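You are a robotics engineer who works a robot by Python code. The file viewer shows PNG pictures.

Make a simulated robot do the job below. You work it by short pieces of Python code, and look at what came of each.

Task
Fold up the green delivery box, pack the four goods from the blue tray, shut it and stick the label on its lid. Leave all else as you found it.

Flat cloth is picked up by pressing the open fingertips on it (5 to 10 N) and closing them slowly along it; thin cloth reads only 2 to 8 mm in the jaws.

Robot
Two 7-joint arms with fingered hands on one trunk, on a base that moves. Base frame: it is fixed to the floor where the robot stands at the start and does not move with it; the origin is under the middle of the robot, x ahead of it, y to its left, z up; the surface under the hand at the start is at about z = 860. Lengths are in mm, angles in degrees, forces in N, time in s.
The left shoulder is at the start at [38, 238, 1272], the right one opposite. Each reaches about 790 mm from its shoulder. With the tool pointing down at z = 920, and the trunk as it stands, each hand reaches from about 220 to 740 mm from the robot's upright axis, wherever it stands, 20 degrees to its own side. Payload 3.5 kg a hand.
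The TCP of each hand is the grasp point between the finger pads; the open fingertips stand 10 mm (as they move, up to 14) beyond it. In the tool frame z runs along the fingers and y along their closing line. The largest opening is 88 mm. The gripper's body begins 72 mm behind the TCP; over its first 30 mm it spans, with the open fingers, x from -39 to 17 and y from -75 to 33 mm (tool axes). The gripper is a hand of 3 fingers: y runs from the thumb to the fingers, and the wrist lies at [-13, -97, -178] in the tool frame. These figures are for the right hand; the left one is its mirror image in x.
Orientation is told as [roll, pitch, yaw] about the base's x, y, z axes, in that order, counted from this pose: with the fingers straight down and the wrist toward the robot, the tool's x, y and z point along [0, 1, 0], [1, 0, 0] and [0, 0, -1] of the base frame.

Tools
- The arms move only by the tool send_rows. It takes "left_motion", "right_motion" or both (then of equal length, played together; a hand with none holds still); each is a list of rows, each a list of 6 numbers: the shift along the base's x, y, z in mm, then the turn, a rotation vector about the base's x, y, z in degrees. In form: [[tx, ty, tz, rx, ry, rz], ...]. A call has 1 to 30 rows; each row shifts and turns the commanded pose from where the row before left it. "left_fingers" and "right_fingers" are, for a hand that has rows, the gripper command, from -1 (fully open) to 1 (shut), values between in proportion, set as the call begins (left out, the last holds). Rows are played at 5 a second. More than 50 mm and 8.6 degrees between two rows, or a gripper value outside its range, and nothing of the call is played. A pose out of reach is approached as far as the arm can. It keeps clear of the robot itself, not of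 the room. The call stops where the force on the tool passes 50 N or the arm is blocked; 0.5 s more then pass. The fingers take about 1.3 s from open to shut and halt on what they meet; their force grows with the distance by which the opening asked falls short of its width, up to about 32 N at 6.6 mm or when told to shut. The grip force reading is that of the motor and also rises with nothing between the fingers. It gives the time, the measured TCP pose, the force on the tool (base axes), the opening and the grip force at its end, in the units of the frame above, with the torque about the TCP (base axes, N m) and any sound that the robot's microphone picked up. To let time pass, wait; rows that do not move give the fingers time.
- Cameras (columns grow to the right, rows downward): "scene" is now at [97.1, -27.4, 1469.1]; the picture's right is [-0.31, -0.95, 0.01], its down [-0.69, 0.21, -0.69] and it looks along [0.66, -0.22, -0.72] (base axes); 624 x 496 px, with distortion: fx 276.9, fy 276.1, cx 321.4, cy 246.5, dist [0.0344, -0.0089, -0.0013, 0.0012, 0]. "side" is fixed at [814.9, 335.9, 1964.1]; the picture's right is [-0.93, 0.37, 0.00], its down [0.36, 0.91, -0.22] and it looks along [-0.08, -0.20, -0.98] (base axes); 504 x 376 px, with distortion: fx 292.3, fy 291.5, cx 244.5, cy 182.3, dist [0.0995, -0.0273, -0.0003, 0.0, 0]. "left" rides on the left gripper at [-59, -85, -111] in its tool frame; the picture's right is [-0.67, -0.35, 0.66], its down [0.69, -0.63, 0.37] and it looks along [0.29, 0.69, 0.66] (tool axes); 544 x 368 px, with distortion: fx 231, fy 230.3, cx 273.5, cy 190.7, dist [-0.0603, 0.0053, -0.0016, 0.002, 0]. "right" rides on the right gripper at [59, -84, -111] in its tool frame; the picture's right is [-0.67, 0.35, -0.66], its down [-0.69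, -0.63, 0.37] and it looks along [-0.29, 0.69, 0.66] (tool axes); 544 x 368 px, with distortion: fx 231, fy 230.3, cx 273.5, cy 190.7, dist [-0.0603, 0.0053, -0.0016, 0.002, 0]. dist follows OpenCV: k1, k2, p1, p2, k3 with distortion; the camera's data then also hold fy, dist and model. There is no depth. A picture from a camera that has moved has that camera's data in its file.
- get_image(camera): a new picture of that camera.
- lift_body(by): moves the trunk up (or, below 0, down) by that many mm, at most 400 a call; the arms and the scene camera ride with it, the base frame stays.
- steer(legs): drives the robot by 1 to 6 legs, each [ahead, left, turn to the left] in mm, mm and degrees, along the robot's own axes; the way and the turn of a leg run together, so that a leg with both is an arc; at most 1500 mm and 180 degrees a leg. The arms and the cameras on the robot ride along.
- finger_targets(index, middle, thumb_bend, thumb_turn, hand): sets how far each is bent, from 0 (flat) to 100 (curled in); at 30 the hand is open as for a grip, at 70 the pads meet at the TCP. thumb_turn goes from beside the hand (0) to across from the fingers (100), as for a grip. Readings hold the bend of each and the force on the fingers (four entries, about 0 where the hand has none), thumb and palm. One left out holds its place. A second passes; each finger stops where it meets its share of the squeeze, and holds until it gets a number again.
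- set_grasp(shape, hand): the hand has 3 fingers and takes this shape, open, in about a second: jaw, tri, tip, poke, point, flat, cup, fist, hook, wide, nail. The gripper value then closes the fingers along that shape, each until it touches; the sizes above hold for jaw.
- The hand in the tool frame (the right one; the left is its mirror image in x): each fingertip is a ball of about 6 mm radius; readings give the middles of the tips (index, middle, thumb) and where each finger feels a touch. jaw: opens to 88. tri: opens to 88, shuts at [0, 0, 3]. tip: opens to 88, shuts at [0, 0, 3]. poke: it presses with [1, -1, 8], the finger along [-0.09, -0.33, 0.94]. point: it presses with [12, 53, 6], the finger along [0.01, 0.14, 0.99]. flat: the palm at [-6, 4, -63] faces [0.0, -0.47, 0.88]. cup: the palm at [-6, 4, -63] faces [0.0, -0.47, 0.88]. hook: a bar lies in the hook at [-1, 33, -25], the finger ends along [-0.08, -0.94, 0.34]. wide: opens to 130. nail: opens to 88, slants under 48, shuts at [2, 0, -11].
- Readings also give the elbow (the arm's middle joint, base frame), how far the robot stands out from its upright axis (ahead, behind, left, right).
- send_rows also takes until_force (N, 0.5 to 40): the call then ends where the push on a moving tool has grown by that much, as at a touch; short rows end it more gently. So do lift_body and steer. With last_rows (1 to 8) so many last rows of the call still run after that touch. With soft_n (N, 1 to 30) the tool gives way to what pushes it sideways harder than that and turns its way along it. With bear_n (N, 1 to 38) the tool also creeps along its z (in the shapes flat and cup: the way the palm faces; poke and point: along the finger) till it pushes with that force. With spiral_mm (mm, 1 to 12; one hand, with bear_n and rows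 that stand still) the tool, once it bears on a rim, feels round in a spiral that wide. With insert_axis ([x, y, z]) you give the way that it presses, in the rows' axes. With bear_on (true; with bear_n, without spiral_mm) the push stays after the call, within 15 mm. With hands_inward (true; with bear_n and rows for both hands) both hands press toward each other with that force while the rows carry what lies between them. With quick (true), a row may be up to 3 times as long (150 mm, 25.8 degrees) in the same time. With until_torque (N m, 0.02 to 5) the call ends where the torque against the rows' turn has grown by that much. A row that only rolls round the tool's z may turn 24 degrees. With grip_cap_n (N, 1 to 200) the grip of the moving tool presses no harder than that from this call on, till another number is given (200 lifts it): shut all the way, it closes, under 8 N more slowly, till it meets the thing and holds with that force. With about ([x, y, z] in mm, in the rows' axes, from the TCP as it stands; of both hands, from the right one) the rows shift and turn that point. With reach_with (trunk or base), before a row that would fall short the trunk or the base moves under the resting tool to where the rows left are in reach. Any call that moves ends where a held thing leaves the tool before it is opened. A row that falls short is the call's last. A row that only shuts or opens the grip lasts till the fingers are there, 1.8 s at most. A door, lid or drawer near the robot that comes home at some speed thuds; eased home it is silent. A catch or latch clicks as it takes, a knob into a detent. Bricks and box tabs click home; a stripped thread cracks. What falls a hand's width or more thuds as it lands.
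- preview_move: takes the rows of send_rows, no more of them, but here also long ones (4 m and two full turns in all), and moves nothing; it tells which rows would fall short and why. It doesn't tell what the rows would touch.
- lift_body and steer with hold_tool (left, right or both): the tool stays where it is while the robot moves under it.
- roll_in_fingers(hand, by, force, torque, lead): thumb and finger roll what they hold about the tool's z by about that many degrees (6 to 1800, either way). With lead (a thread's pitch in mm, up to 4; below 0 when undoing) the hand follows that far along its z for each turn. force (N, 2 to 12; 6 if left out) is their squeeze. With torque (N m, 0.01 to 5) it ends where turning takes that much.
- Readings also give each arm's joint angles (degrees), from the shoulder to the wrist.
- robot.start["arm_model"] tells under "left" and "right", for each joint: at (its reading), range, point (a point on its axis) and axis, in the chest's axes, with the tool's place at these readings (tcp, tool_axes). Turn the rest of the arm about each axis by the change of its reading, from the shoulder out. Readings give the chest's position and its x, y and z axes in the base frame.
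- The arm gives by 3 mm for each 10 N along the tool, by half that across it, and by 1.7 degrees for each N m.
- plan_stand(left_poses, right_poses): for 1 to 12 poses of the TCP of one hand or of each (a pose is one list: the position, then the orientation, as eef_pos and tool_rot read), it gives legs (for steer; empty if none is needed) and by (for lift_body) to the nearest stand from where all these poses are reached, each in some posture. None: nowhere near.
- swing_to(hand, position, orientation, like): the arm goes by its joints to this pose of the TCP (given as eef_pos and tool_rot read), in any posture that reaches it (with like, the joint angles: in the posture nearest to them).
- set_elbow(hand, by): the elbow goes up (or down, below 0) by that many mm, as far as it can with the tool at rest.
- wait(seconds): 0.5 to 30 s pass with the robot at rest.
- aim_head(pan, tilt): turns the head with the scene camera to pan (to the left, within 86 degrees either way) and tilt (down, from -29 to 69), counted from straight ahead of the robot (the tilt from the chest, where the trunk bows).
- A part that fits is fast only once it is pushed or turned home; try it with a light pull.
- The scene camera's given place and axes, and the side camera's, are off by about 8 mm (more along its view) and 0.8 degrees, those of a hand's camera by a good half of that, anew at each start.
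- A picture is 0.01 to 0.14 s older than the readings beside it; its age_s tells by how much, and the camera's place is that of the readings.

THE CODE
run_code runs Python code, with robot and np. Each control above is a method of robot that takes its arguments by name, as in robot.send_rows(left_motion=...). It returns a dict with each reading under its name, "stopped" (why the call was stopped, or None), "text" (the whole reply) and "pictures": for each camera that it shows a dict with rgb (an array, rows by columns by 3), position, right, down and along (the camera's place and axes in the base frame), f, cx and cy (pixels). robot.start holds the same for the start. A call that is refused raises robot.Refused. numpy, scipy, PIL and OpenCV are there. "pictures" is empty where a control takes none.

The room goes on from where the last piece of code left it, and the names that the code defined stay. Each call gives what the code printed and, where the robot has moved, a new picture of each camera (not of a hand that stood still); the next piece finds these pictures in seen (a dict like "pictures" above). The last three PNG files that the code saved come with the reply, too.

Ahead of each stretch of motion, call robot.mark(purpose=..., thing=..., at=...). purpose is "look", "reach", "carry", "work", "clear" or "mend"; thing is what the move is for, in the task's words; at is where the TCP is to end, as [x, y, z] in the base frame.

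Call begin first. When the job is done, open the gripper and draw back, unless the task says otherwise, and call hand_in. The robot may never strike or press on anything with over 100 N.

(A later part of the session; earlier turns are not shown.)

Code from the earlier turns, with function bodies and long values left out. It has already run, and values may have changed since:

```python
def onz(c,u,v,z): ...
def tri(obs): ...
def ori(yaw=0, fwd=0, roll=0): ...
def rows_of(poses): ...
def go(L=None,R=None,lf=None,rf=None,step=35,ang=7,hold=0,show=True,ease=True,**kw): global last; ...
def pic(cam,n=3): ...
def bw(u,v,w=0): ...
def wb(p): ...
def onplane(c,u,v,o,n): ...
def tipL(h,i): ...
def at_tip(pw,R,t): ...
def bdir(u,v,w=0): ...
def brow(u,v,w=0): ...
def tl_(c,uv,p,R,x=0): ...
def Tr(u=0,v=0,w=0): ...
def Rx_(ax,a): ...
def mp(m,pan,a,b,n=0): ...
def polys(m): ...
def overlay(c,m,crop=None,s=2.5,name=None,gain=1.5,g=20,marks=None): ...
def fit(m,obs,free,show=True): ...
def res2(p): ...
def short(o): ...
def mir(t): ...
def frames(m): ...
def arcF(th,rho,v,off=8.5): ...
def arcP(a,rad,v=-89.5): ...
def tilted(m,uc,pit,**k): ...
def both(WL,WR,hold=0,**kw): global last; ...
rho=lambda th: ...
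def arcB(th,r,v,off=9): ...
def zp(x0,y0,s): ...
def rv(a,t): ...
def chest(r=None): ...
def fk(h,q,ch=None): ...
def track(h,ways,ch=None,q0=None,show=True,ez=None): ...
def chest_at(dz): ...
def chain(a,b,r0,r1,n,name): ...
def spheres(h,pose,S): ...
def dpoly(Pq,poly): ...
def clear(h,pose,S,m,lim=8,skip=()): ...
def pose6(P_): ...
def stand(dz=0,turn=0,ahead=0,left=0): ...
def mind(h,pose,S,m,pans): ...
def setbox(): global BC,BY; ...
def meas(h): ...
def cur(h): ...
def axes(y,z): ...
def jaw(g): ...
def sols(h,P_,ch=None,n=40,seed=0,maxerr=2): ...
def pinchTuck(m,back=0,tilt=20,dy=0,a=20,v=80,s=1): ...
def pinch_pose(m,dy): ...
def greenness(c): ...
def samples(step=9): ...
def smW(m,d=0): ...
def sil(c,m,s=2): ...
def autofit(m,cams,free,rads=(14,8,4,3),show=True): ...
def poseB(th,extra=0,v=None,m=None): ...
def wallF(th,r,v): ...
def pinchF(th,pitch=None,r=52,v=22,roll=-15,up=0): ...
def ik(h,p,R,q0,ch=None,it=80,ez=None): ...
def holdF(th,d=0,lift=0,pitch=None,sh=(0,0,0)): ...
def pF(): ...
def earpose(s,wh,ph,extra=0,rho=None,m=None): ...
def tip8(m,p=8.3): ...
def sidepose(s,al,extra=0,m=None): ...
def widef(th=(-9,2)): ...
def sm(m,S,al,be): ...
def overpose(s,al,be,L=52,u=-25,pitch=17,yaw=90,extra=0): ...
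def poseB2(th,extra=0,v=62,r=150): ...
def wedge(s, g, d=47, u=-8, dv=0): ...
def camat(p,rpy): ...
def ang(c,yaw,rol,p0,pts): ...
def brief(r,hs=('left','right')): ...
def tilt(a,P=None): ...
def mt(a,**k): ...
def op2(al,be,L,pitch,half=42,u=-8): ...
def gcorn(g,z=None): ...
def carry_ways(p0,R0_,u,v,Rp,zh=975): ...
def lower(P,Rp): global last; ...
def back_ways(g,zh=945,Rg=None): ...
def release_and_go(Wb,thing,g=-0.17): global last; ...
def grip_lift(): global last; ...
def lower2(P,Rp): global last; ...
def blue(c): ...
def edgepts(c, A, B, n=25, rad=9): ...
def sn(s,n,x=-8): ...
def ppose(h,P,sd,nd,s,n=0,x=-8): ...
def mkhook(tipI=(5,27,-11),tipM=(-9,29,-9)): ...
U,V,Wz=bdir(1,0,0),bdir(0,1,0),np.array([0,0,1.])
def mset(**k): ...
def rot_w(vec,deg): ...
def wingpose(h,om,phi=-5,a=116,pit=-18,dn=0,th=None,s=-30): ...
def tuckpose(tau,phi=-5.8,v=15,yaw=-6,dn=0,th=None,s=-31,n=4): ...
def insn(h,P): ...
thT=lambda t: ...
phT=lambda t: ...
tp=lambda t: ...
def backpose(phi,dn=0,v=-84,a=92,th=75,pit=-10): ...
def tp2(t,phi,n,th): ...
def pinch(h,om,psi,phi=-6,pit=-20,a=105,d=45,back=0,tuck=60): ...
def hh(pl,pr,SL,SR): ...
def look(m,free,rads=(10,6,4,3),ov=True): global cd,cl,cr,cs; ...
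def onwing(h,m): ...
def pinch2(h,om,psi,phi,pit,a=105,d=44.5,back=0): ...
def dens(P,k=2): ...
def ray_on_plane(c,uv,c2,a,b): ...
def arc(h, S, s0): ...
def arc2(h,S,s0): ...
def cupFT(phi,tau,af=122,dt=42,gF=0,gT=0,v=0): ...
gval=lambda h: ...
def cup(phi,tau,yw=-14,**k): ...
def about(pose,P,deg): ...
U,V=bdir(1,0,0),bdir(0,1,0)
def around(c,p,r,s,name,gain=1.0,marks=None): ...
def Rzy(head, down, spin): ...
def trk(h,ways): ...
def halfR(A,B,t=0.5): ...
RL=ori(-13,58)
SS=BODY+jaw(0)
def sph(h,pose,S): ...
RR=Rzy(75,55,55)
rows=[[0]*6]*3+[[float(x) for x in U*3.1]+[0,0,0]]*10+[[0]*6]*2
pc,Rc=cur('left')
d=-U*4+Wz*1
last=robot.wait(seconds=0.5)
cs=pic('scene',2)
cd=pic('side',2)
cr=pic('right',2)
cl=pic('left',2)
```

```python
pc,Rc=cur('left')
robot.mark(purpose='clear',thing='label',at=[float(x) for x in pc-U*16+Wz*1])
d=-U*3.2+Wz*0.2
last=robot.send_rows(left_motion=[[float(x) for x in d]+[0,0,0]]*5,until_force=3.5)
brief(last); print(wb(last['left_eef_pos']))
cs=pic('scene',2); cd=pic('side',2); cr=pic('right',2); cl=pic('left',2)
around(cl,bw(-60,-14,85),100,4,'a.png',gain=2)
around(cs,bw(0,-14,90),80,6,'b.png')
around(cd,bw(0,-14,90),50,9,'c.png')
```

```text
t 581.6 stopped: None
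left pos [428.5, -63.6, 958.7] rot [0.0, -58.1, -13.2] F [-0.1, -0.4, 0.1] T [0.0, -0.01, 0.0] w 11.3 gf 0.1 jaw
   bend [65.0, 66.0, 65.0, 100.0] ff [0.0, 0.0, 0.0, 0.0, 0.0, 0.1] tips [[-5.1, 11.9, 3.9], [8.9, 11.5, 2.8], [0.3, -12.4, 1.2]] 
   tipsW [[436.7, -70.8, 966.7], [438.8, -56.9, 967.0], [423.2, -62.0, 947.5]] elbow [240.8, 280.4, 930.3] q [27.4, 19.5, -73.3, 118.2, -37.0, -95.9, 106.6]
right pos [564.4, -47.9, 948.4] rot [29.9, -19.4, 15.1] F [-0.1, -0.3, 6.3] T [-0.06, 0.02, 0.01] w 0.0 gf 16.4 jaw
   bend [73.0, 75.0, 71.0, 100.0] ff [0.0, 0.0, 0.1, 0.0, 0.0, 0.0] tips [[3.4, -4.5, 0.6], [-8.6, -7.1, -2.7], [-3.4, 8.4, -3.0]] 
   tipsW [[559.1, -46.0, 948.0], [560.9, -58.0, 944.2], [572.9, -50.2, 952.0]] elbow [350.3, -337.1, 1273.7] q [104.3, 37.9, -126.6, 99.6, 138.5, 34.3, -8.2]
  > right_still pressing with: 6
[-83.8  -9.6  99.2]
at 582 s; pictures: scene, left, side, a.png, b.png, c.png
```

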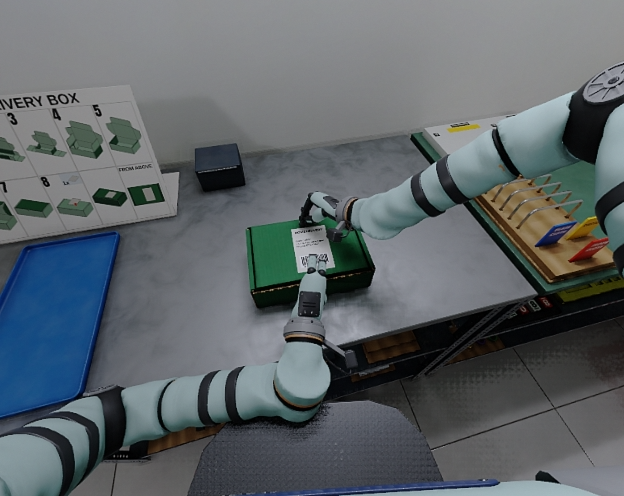

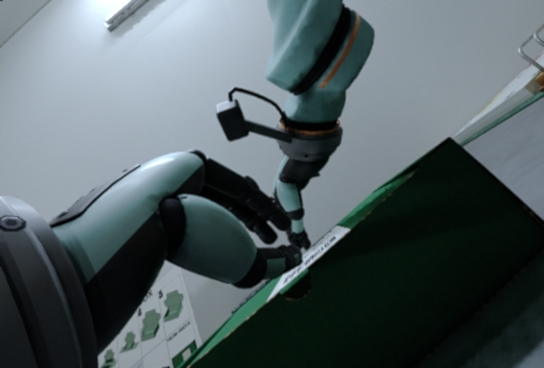

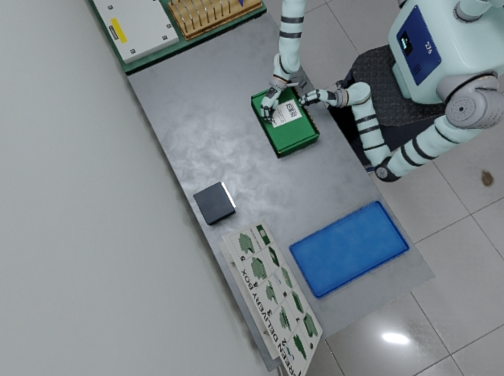

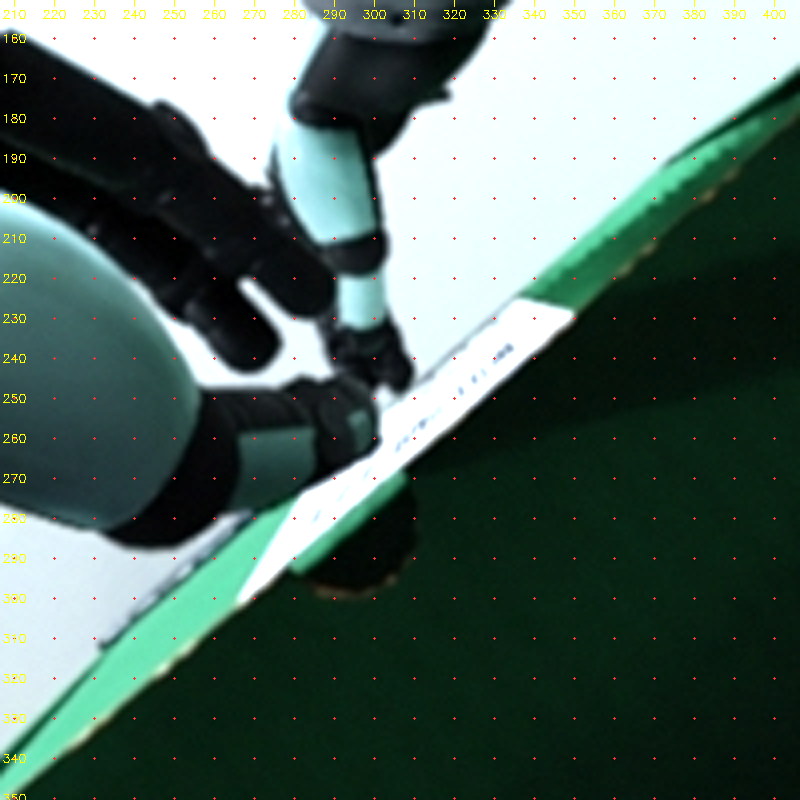

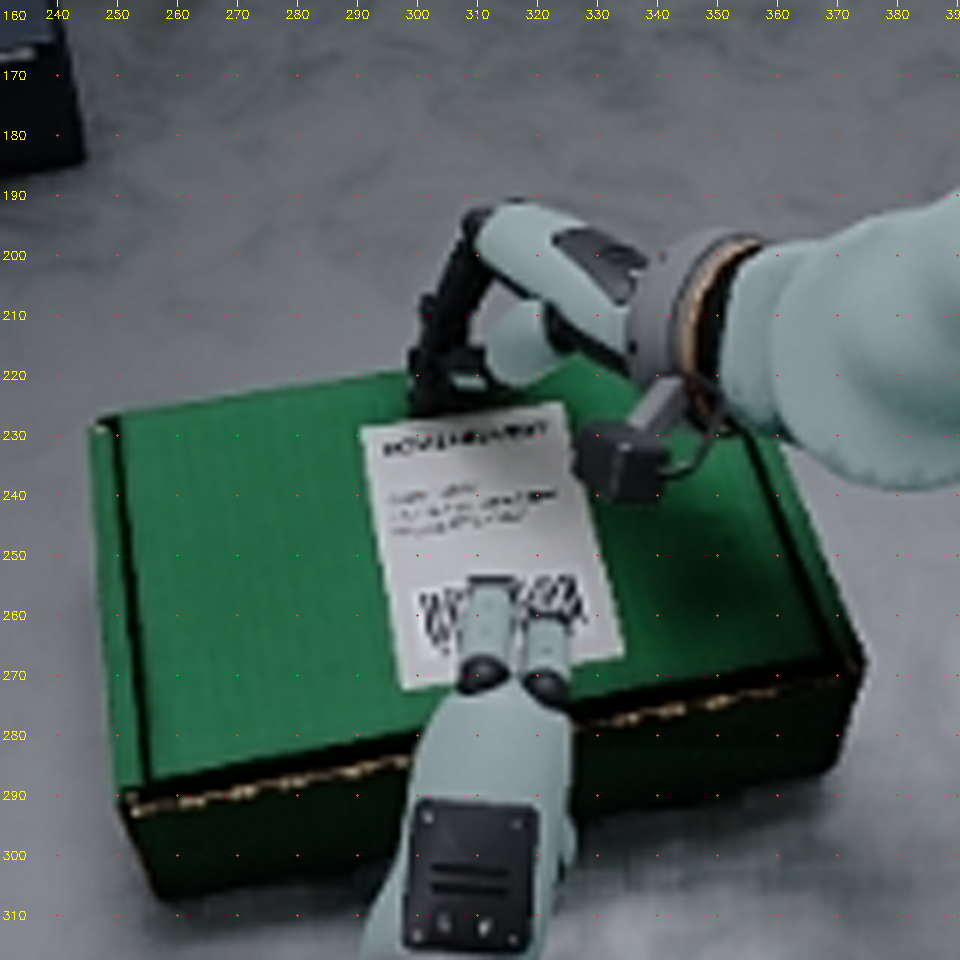

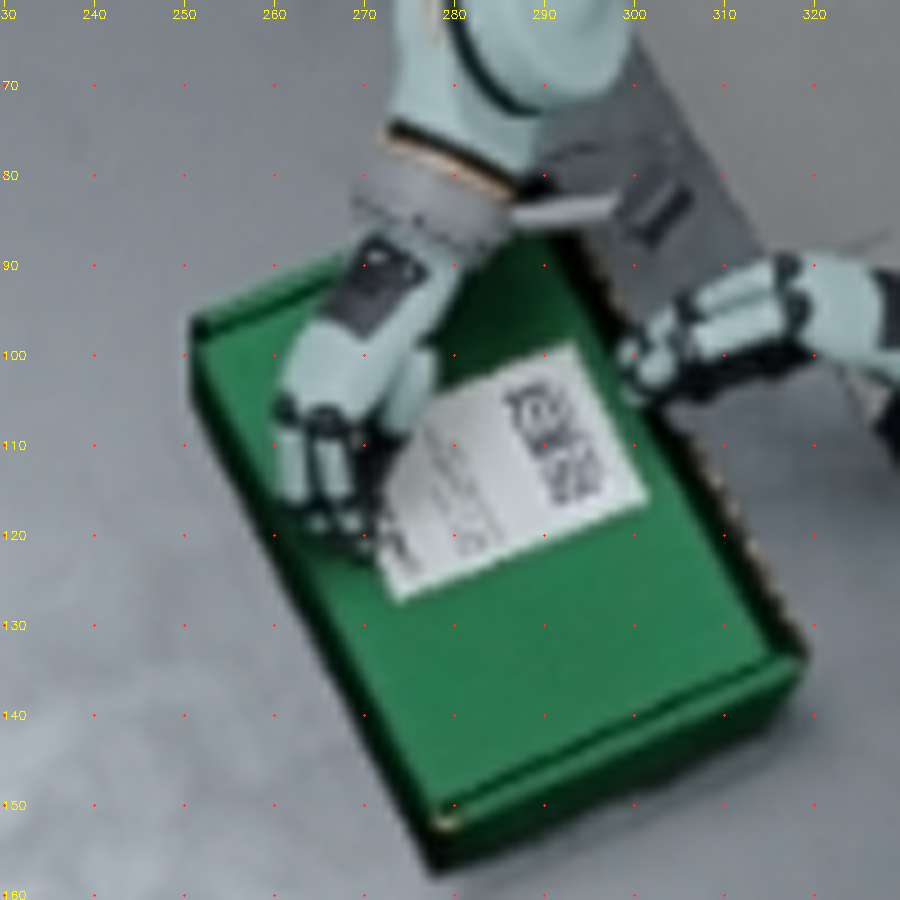

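```python
print('label',[wb(onz(cd,u,v,z)) for u,v,z in [(274,127.5,938),(293,98.3,936),(301.7,116,936)]])
for yaw,fw,u,v in [(-20,42,-52,62),(-25,42,-50,70),(-25,45,-40,65)]:
    PL=(bw(u,v,86),ori(yaw,fw))
    A=sph('left',PL,SS)
    for uu in (0,-30,-60):
        B=sph('right',(bw(uu,0,87),RR),SS)
        print(yaw,fw,u,v,uu,min((round(float(np.linalg.norm(a[0]-b[0])-a[1]-b[1]),1),a[2],b[2]) for a in A for b in B))
    print(trk('left',[cur('left'),PL])[-1])
pv=robot.preview_move(right_motion=[[float(x) for x in -U*14]+[0,0,0]]*8); print(pv['text'])
print(trk('right',[cur('right'),(bw(-60,0,87),RR)]))
```

```text
label [array([46.1, 27.5, 78.5]), array([-70.7, -47.5,  76.5]), array([-67.8,  30.4,  76.5])]
-20 42 -52 62 0 (59.5, 'index', 'index')
-20 42 -52 62 -30 (42.6, 'index', 'index')
-20 42 -52 62 -60 (38.8, 'index', 'index')
[456  10 946] q [ 28  39 -63 132 -11 -86  99] err 0 0.0 elb [258 371 977] wr [ 281   87 1013]
-25 42 -50 70 0 (64.4, 'index', 'index')
-25 42 -50 70 -30 (49.6, 'index', 'index')
-25 42 -50 70 -60 (47.0, 'index', 'index')
[458  18 946] q [ 31  46 -65 133 -11 -79 100] err 0 0.0 elb [ 269  396 1003] wr [ 290  110 1013]
-25 45 -40 65 0 (54.3, 'index', 'index')
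-25 45 -40 65 -30 (42.2, 'index', 'index')
-25 45 -40 65 -60 (44.6, 'index', 'index')
[468  13 946] q [ 32  45 -67 131 -16 -77 103] err 0 0.0 elb [ 274  393 1004] wr [ 298  107 1003]
every row is in reach
right fingertips at the last pose, as now bent (base frame): [[448.0, -52.0, 946.0], [449.0, -64.0, 942.0], [461.0, -55.0, 949.0]]
['[565 -47 947] q [ 104   38 -126   99  138   34   -8] err 0 0.0 elb [ 351 -338 1270] wr [ 455 -180 1054]', '[452 -53 946] q [ 108   40 -133  124  138   59  -24] err 0 0.0 elb [ 343 -347 1292] wr [ 342 -185 1054]']
at 582 s; pictures: scene, side
```

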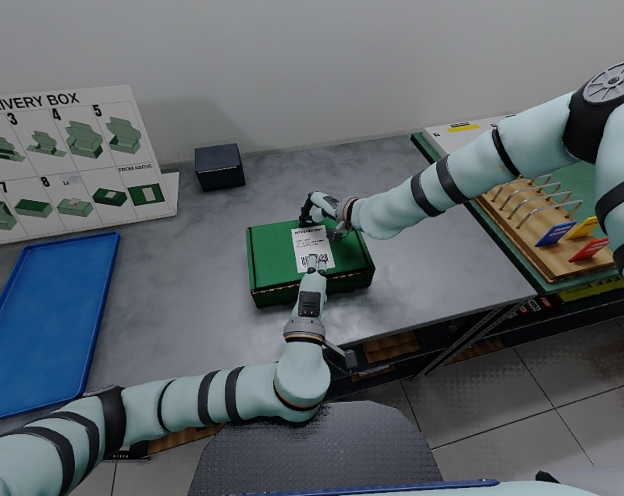

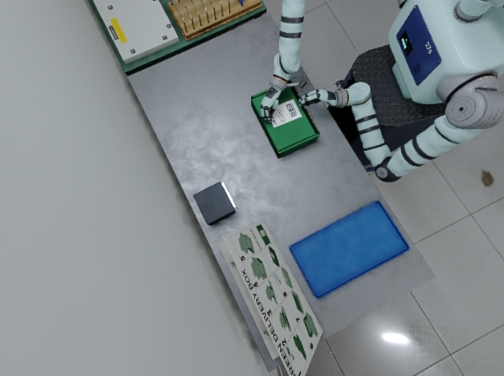

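```python
RL2=ori(-17,44)
t1=bw(-55,55,88)
robot.mark(purpose='reach',thing='lid',at=[float(x) for x in t1])
last=go(L=[(bw(-70,25,108),halfR(RL,RL2)),(bw(-57,51,100),RL2),(t1,RL2)],lf=1,step=10,ang=4,show=False)
brief(last,('left',))
robot.mark(purpose='work',thing='lid',at=[float(x) for x in bw(-55,55,84)])
last=robot.send_rows(left_motion=[[0]*6]*4,bear_n=7,insert_axis=[0,0,-1],bear_on=True)
brief(last); print(wb(last['left_eef_pos']), wb(last['right_eef_pos']))
```

```text
t 584.0 stopped: None
left pos [453.6, 3.1, 947.9] rot [0.2, -43.9, -17.1] F [-0.8, 0.4, 0.9] T [-0.01, -0.02, 0.04] w 0.0 gf 12.1 jaw
   bend [70.0, 72.0, 71.0, 100.0] ff [0.1, 0.1, 0.0, 0.1, 0.1, 0.0] tips [[-1.8, 2.6, 3.0], [8.9, 0.6, 2.3], [2.4, -2.7, 2.3]] 
   tipsW [[456.9, 0.2, 947.5], [458.1, 11.0, 946.7], [454.0, 5.5, 944.4]] elbow [251.5, 354.2, 963.1] q [27.0, 34.5, -63.9, 130.9, -14.7, -89.5, 98.8]
  > right_still pressing with: 6
t 585.0 stopped: None
left pos [453.2, 2.6, 944.1] rot [0.2, -44.1, -17.1] F [-1.3, -0.4, 6.0] T [-0.02, 0.01, 0.01] w 0.0 gf 12.6 jaw
   bend [69.0, 71.0, 73.0, 100.0] ff [0.0, 0.0, 0.0, 0.0, 0.1, 0.0] tips [[-2.2, 3.6, 4.3], [9.0, 2.0, 1.7], [0.9, -2.1, 1.5]] 
   tipsW [[457.9, -1.1, 943.5], [458.3, 10.4, 944.3], [453.0, 3.6, 941.6]] elbow [251.7, 354.9, 960.9] q [26.7, 34.6, -64.2, 130.3, -15.8, -88.8, 99.3]
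right pos [564.3, -47.8, 948.4] rot [29.8, -19.4, 15.1] F [-0.3, -1.3, 5.7] T [-0.05, 0.01, 0.0] w 0.0 gf 16.0 jaw
   bend [73.0, 75.0, 71.0, 100.0] ff [0.1, 0.2, 0.0, 0.0, 0.1, 0.0] tips [[3.4, -4.5, 0.6], [-8.6, -7.1, -2.7], [-3.4, 8.4, -3.0]] 
   tipsW [[559.0, -45.9, 948.0], [560.7, -57.9, 944.2], [572.8, -50.1, 952.1]] elbow [348.7, -335.7, 1274.5] q [104.3, 37.9, -126.5, 99.5, 138.4, 34.2, -8.2]
  > left_mean force: [-0.88, -0.12, 2.77]
  > left_still pressing with: 7
  > right_mean force: [-0.27, -1.12, 5.08]
  > right_still pressing with: 6
[-55.6  55.2  84.6] [52.6 -1.1 88.9]
at 585 s; pictures: scene, left, side
```

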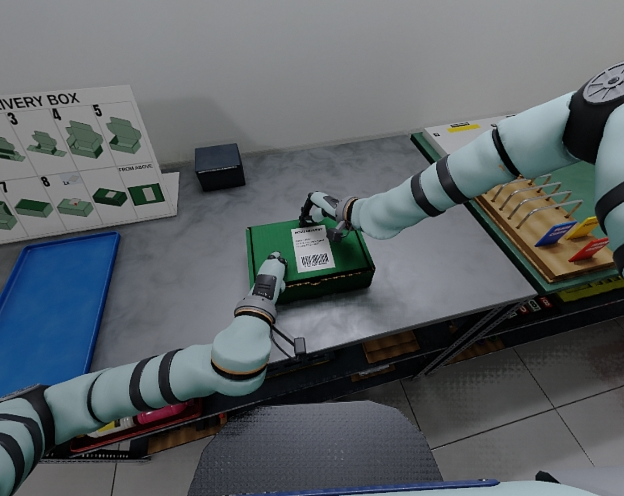

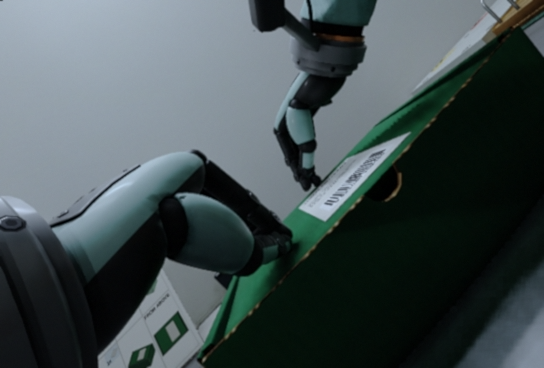

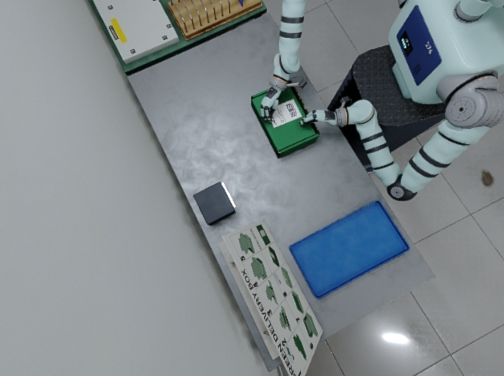

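```python
robot.mark(purpose='work',thing='label',at=[float(x) for x in bw(-59,0,85)])
d=-U*(112/28)+Wz*(-3.5/28)+V*(1/28)
rows=[[float(x) for x in d]+[0,0,0]]*28+[[0]*6]*2
last=robot.send_rows(right_motion=rows,bear_n=8,insert_axis=[0,0,-1])
brief(last); print(wb(last['left_eef_pos']), wb(last['right_eef_pos']))
cs=pic('scene',2); cd=pic('side',2); cr=pic('right',2); cl=pic('left',2)
around(cl,bw(-20,-14,80),120,4,'a.png',gain=1.3)
around(cs,bw(-10,-14,80),80,6,'b.png')
around(cd,bw(-10,-14,80),50,9,'c.png')
```

```text
t 591.2 stopped: None
left pos [453.7, 4.3, 943.7] rot [0.3, -44.1, -17.1] F [-1.0, 1.9, 5.9] T [0.01, -0.01, 0.02] w 0.0 gf 12.1 jaw
   bend [68.0, 71.0, 73.0, 100.0] ff [0.0, 0.1, 0.0, 0.1, 0.0, 0.1] tips [[-0.3, 3.4, 3.9], [9.2, 1.8, 3.0], [1.9, 0.4, 0.9]] 
   tipsW [[458.5, 2.5, 943.3], [459.6, 12.1, 942.8], [455.1, 5.9, 943.3]] elbow [251.7, 354.9, 960.9] q [26.6, 34.6, -64.2, 130.3, -15.9, -88.8, 99.3]
right pos [453.0, -52.6, 947.7] rot [29.7, -19.6, 15.0] F [1.1, -0.8, 10.2] T [-0.09, -0.01, 0.01] w 0.0 gf 15.9 jaw
   bend [74.0, 74.0, 71.0, 100.0] ff [0.0, 11.7, 0.0, 0.1, 0.0, 0.1] tips [[5.2, -3.9, -0.4], [-9.0, -4.4, -1.4], [-0.1, 10.7, -3.3]] 
   tipsW [[447.4, -49.6, 949.1], [452.2, -61.6, 943.2], [462.3, -51.9, 953.9]] elbow [340.6, -349.5, 1292.6] q [107.2, 41.3, -132.3, 124.4, 137.7, 58.0, -25.0]
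  > left_mean force: [-2.31, 0.99, 6.42]
  > left_still pressing with: 7
  > right_mean force: [1.98, -0.56, 8.66]
  > right_touch: [-, [-11.0, -5.8, 2.9], -]
[-55.   56.9  84.2] [-58.8   0.1  88.2]
at 592 s; pictures: scene, right, side, a.png, b.png, c.png
```

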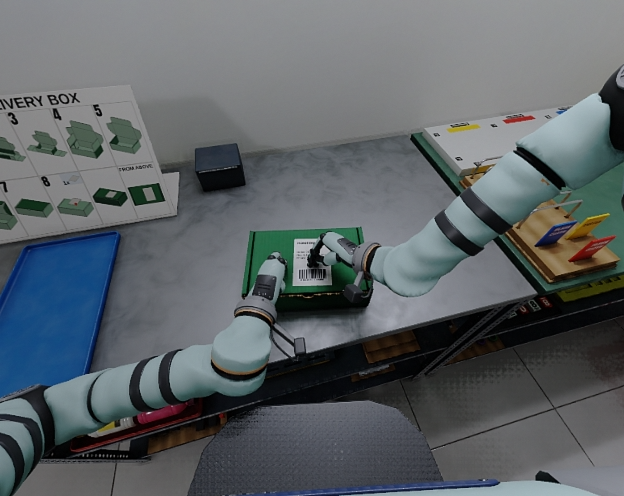

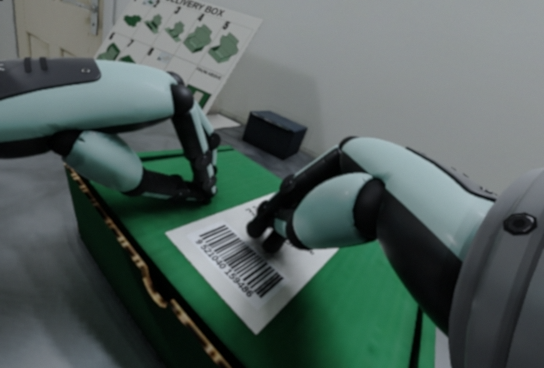

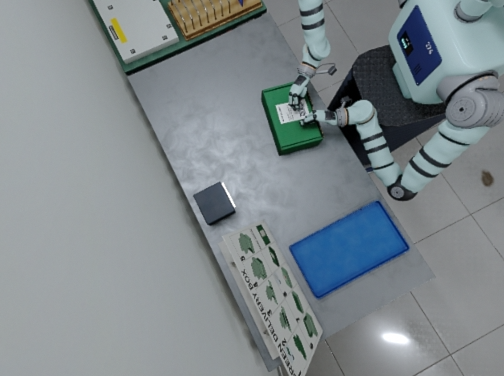

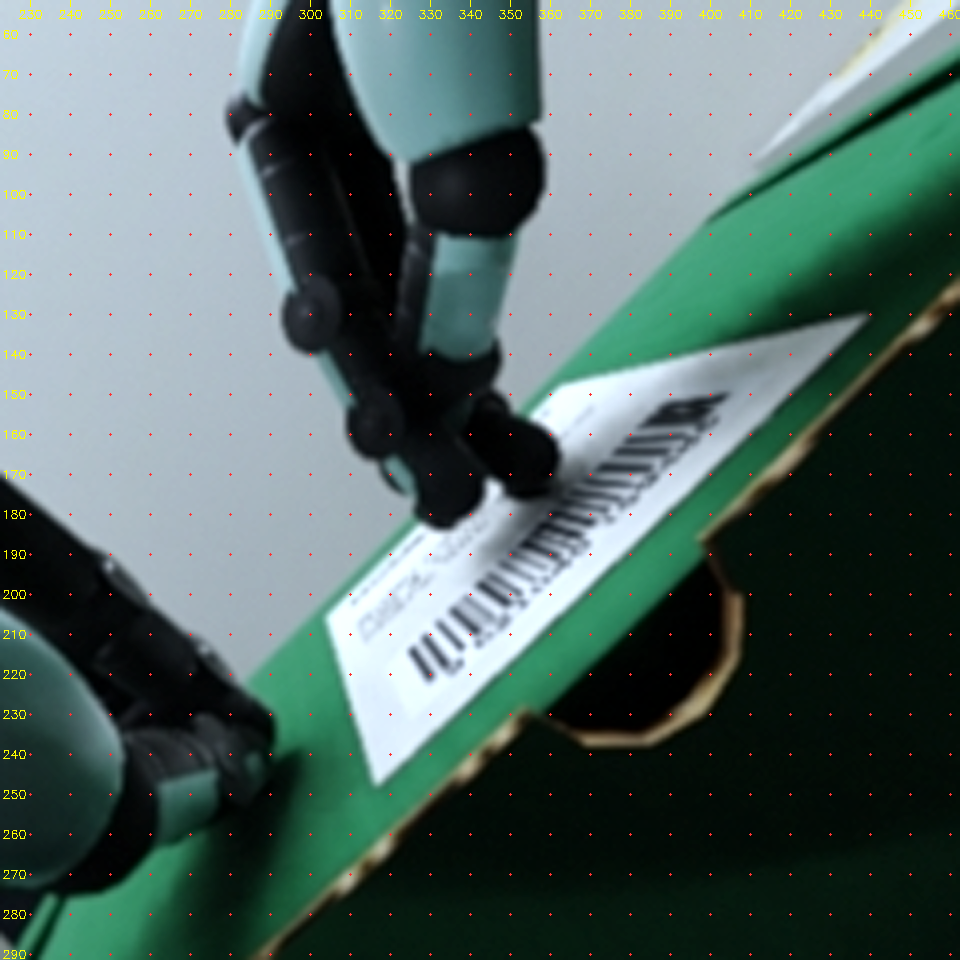

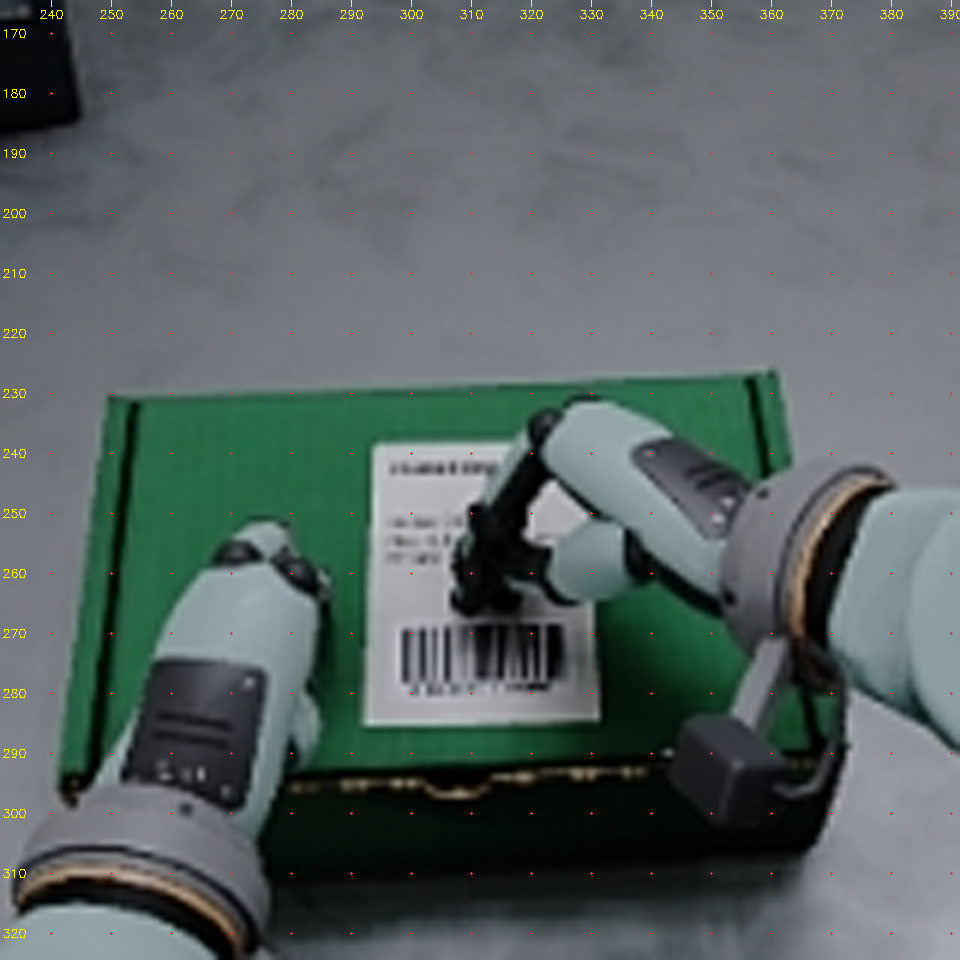

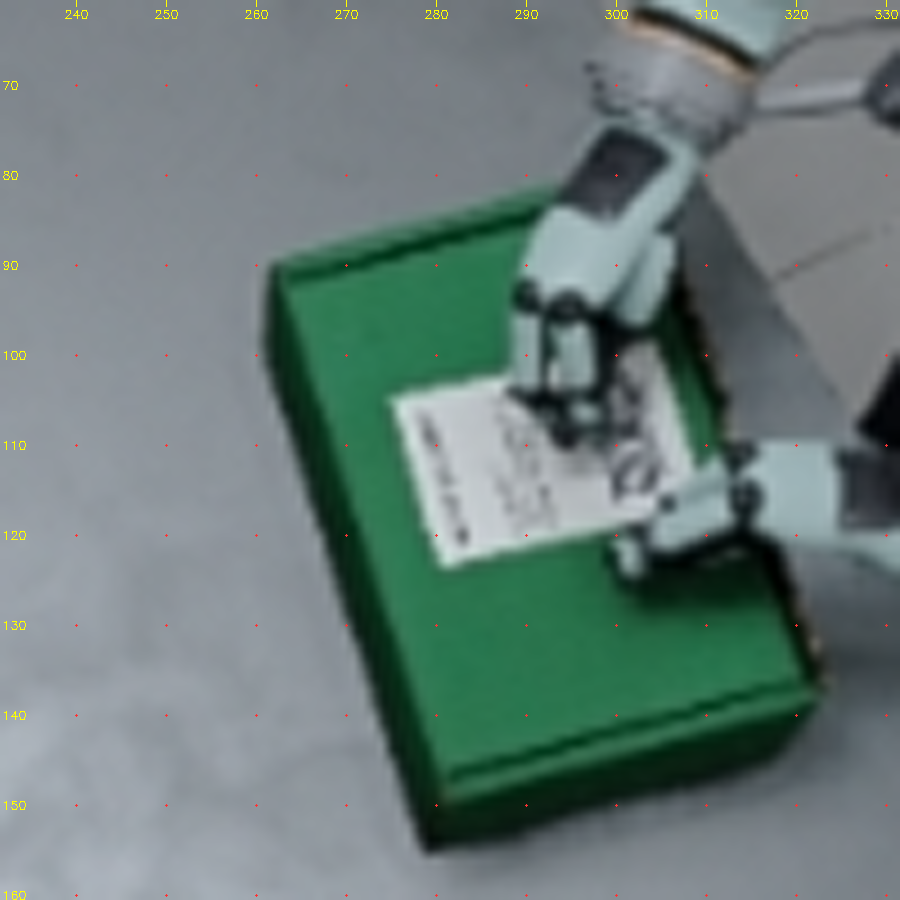

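```python
NL=tri([(cl,316.5,248),(cs,292,285.3),(cr,166,233)]); NR=tri([(cl,439,130),(cs,331.3,284.5),(cr,256.5,334)])
FL=tri([(cl,304,206),(cs,293.5,238.3),(cd,280.8,123.7)])
print(NL,NR,FL)
nl,nr,fl=NL[0],NR[0],FL[0]
ax=(fl-nl); print(np.linalg.norm(ax), np.degrees(np.arctan2(ax[1],ax[0])), np.linalg.norm(nl-nr), np.degrees(np.arctan2(*(nl-nr)[[1,0]]))-90)
ax[2]=0; ax/=np.linalg.norm(ax); nc=(nl+nr)/2; lat=np.array([-ax[1],ax[0],0])
tipm=np.array([452.2,-61.6,943.2])
print('tip from near edge',(tipm-nc)@ax,(tipm-nc)@lat, nc)
print('box',[onz(cd,u,v,940) for u,v in [(261.7,89.8),(322.7,138.3),(281,149.7)]])
```

```text
(array([415.7,  -9.8, 933.9]), [np.float64(1.2414766245089077), np.float64(0.618854644844192), np.float64(0.7794964381769183)]) (array([405. , -85.9, 934.4]), [np.float64(0.7127890069472584), np.float64(0.416664179116126), np.float64(0.6975220100336259)]) (array([527.5, -24.4, 938.8]), [np.float64(0.18717994018077405), np.float64(0.8733267936806993), np.float64(0.9815136523575825)])
112.89848317716167 -7.442984629300539 76.90796958558136 -8.00845804614633
tip from near edge 43.29120986478886 -8.19635012010312 [410.3 -47.9 934.1]
box [array([ 540.8, -176.2,  940. ]), array([408.9,  87.9, 940. ]), array([567. ,  70.3, 940. ])]
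at 592 s; pictures: none, as the robot has not moved
```

```python
pm,Rm=meas('right')
off=tipm-pm
for dist in (30,19,8):
    tipt=nc+ax*dist+lat*(-3)
    ztip=934.1+4.9*dist/113+6.3
    tcp=np.array([tipt[0],tipt[1],ztip])-off
    robot.mark(purpose='work',thing='label',at=[float(x) for x in tcp])
    pc,Rc=cur('right'); pmn,_=meas('right')
    up=np.array([pc[0],pc[1],max(pmn[2],tcp[2])+6.5])
    over=tcp+np.array([0,0,7.5]); near=tcp+np.array([0,0,1.5])
    pts=[pc,up,(up+over)/2+np.array([0,0,1]),over,near]
    rows=[[float(x) for x in pts[i+1]-pts[i]]+[0,0,0] for i in range(4)]
    last=robot.send_rows(right_motion=rows)
    f0=last['right_ft_force']
    last=robot.send_rows(right_motion=[[0]*6]*6,bear_n=8,insert_axis=[0,0,-1])
    pm2,Rm2=meas('right'); tp=pm2+Rm2@np.array(last['right_fingertips'][1])
    print(dist,last['stopped'],f0,last['right_ft_force'],last['right_mean force'],last['right_finger forces'],(tp-nc)@ax,(tp-nc)@lat,tp[2])
cs=pic('scene',2); cd=pic('side',2); cr=pic('right',2); cl=pic('left',2)
around(cl,nc+ax*30,120,4,'a.png',gain=1.3)
around(cs,nc+ax*50,80,6,'b.png')
```

```text
30 None [1.0, 0.4, 5.4] [-0.2, -1.6, 9.9] [0.26, 1.01, 7.56] [0.0, 12.1, 0.1, 0.0, 0.0, 0.1] 28.551576104063564 -4.027886916899663 943.5243520072902
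19 None [0.2, -0.6, 3.4] [0.8, 2.1, 8.0] [0.69, 0.65, 6.86] [0.1, 13.8, 0.0, 0.0, 0.0, 0.0] 18.86702746778816 -5.323559540385014 943.2825239815342
8 None [1.2, 0.6, 3.2] [1.9, 0.5, 9.3] [1.15, 0.17, 7.22] [0.1, 0.1, 0.0, 0.0, 0.1, 0.0] 5.777963456996526 -4.9190230304074 942.8098375181521
at 604 s; pictures: scene, right, side, a.png, b.png
```

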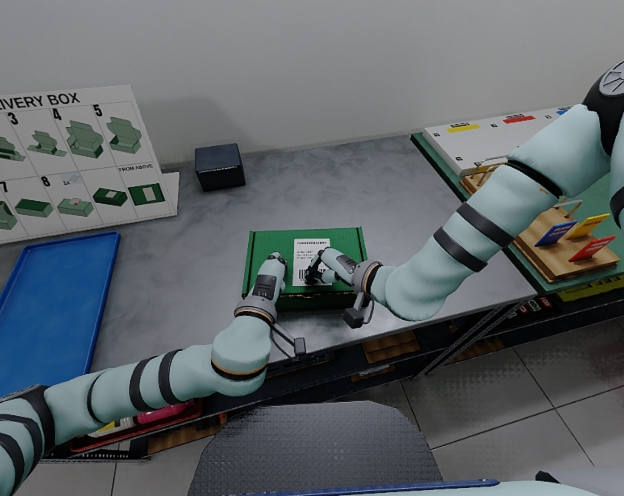

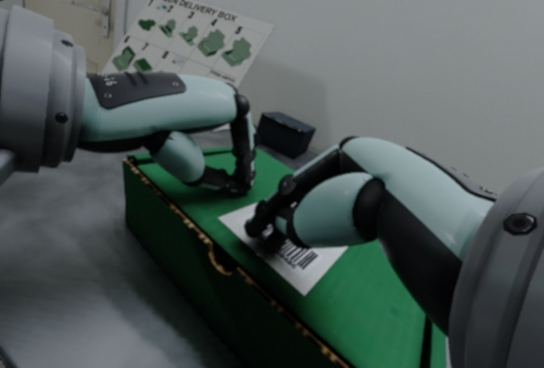

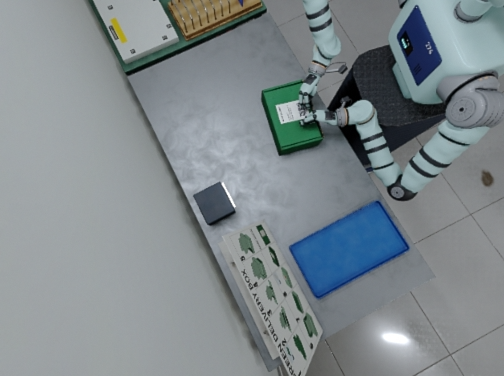

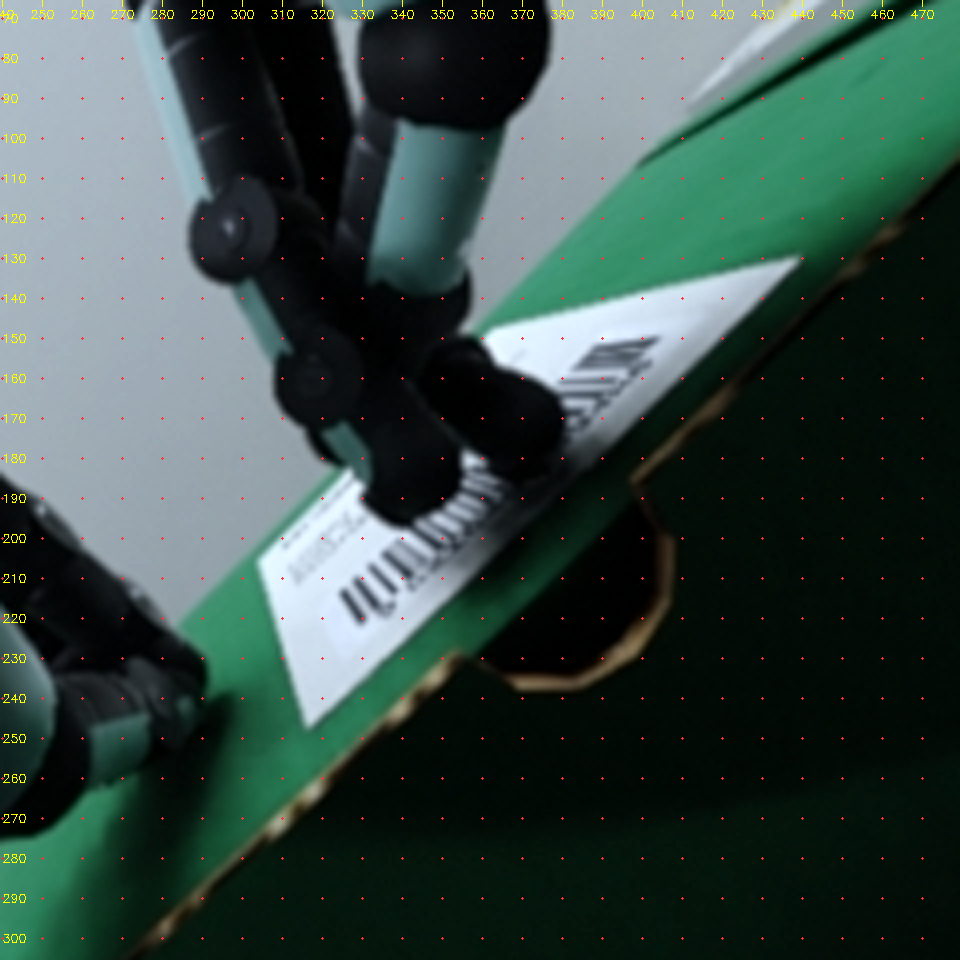

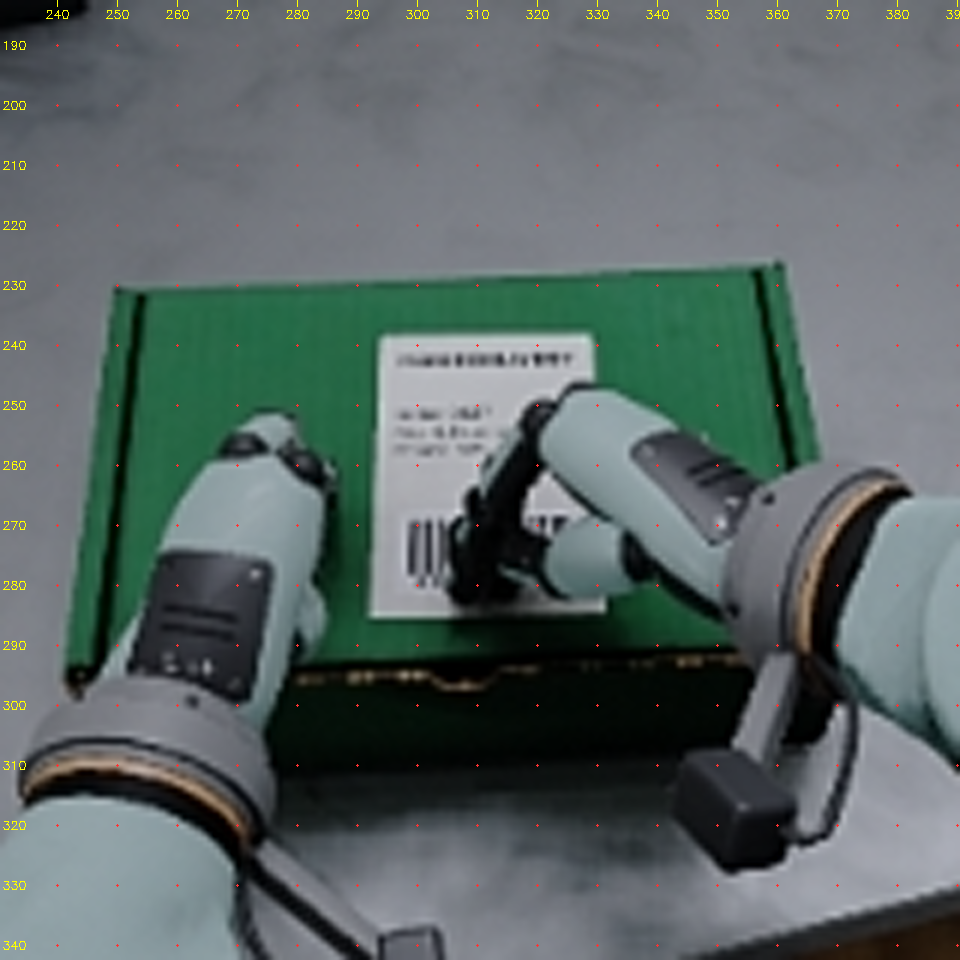

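```python
pl_,Rl_=meas('left'); pr2,Rr2=meas('right')
tl=np.array([420,175,1050.]); tr_=np.array([420,-250,1050.])
print(trk('left',[cur('left'),(pl_+np.array([-5,10,30]),RL2),(tl,ori(-12,44))])[-1])
print(trk('right',[cur('right'),(pr2+np.array([0,-10,30]),RR),(tr_,Rzy(55,45,60))])[-1])
robot.mark(purpose='clear',thing='label',at=[float(x) for x in tr_])
last=robot.send_rows(left_motion=[[0,0,6,0,0,0],[-1,3,11,0,0,0],[-2,7,13,0,0,0]],right_motion=[[0,0,6,0,0,0],[0,-3,11,0,0,0],[0,-7,13,0,0,0]])
print(last['stopped'],last['left_ft_force'],last['right_ft_force'])
pl_,_=cur('left'); pr2,_=cur('right')
last=go(L=[(pl_+np.array([-6,35,35]),RL2),(tl,ori(-12,44))],R=[(pr2+np.array([0,-40,35]),RR),(tr_,Rzy(55,45,60))],lf=-1,rf=-1,step=22,hold=2)
cs=pic('scene',3); cd=pic('side',3); cr=pic('right',2); cl=pic('left',2)
around(cs,nc+ax*50,85,6,'b.png')
around(cd,nc+ax*50,50,9,'c.png')
```

```text
[ 420  175 1050] q [-16 -21  12 142  63 -52 -39] err 57 12.3 elb [ 18 139 923] wr [ 266  242 1026]
[ 420 -250 1050] q [ 117   93 -145  142  132   43  -20] err 4 0.9 elb [ 131 -517 1322] wr [ 265 -347 1132]
None [0.2, -0.3, 0.7] [0.0, -0.2, -0.4]
t 607.5 stopped: None
left pos [445.0, 52.1, 1006.8] rot [-0.1, -44.0, -16.6] F [0.0, -0.6, -0.6] T [-0.01, 0.01, 0.02] w 87.7 gf 0.0 jaw
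   bend [30.0, 30.0, 33.0, 97.0] ff [0.0, 0.0, 0.1, 0.1, 0.1, 0.1] tips [[-4.6, 49.6, 2.2], [9.0, 50.3, 4.4], [0.0, -49.2, 1.7]] 
   tipsW [[479.3, 37.1, 1039.7], [485.2, 49.5, 1038.6], [412.2, 61.9, 971.4]] elbow [107.1, 298.3, 905.0] q [0.2, 16.0, -33.9, 143.9, -8.5, -68.7, 49.5]
right pos [416.1, -107.9, 1012.3] rot [30.4, -19.5, 12.3] F [-0.4, 0.1, -0.3] T [-0.02, -0.01, -0.02] w 87.1 gf 0.0 jaw
   bend [32.0, 30.0, 30.0, 97.0] ff [0.1, 0.0, 0.1, 0.1, 0.0, 0.1] tips [[4.4, 46.3, 2.8], [-9.3, 49.8, 4.2], [0.3, -51.1, 1.1]] 
   tipsW [[457.7, -93.5, 1027.6], [465.9, -103.1, 1021.1], [369.1, -117.3, 994.5]] elbow [281.2, -412.7, 1344.5] q [117.0, 58.0, -138.0, 140.0, 137.6, 55.6, -27.0]
  > left hand out of reach, approached as far as the arm can: row 4 (row 4: joint 4 at its end (1 is at the shoulder); short by 6.0 mm and 0.0 degrees)
at 607 s; pictures: scene, right, left, side, b.png, c.png
```

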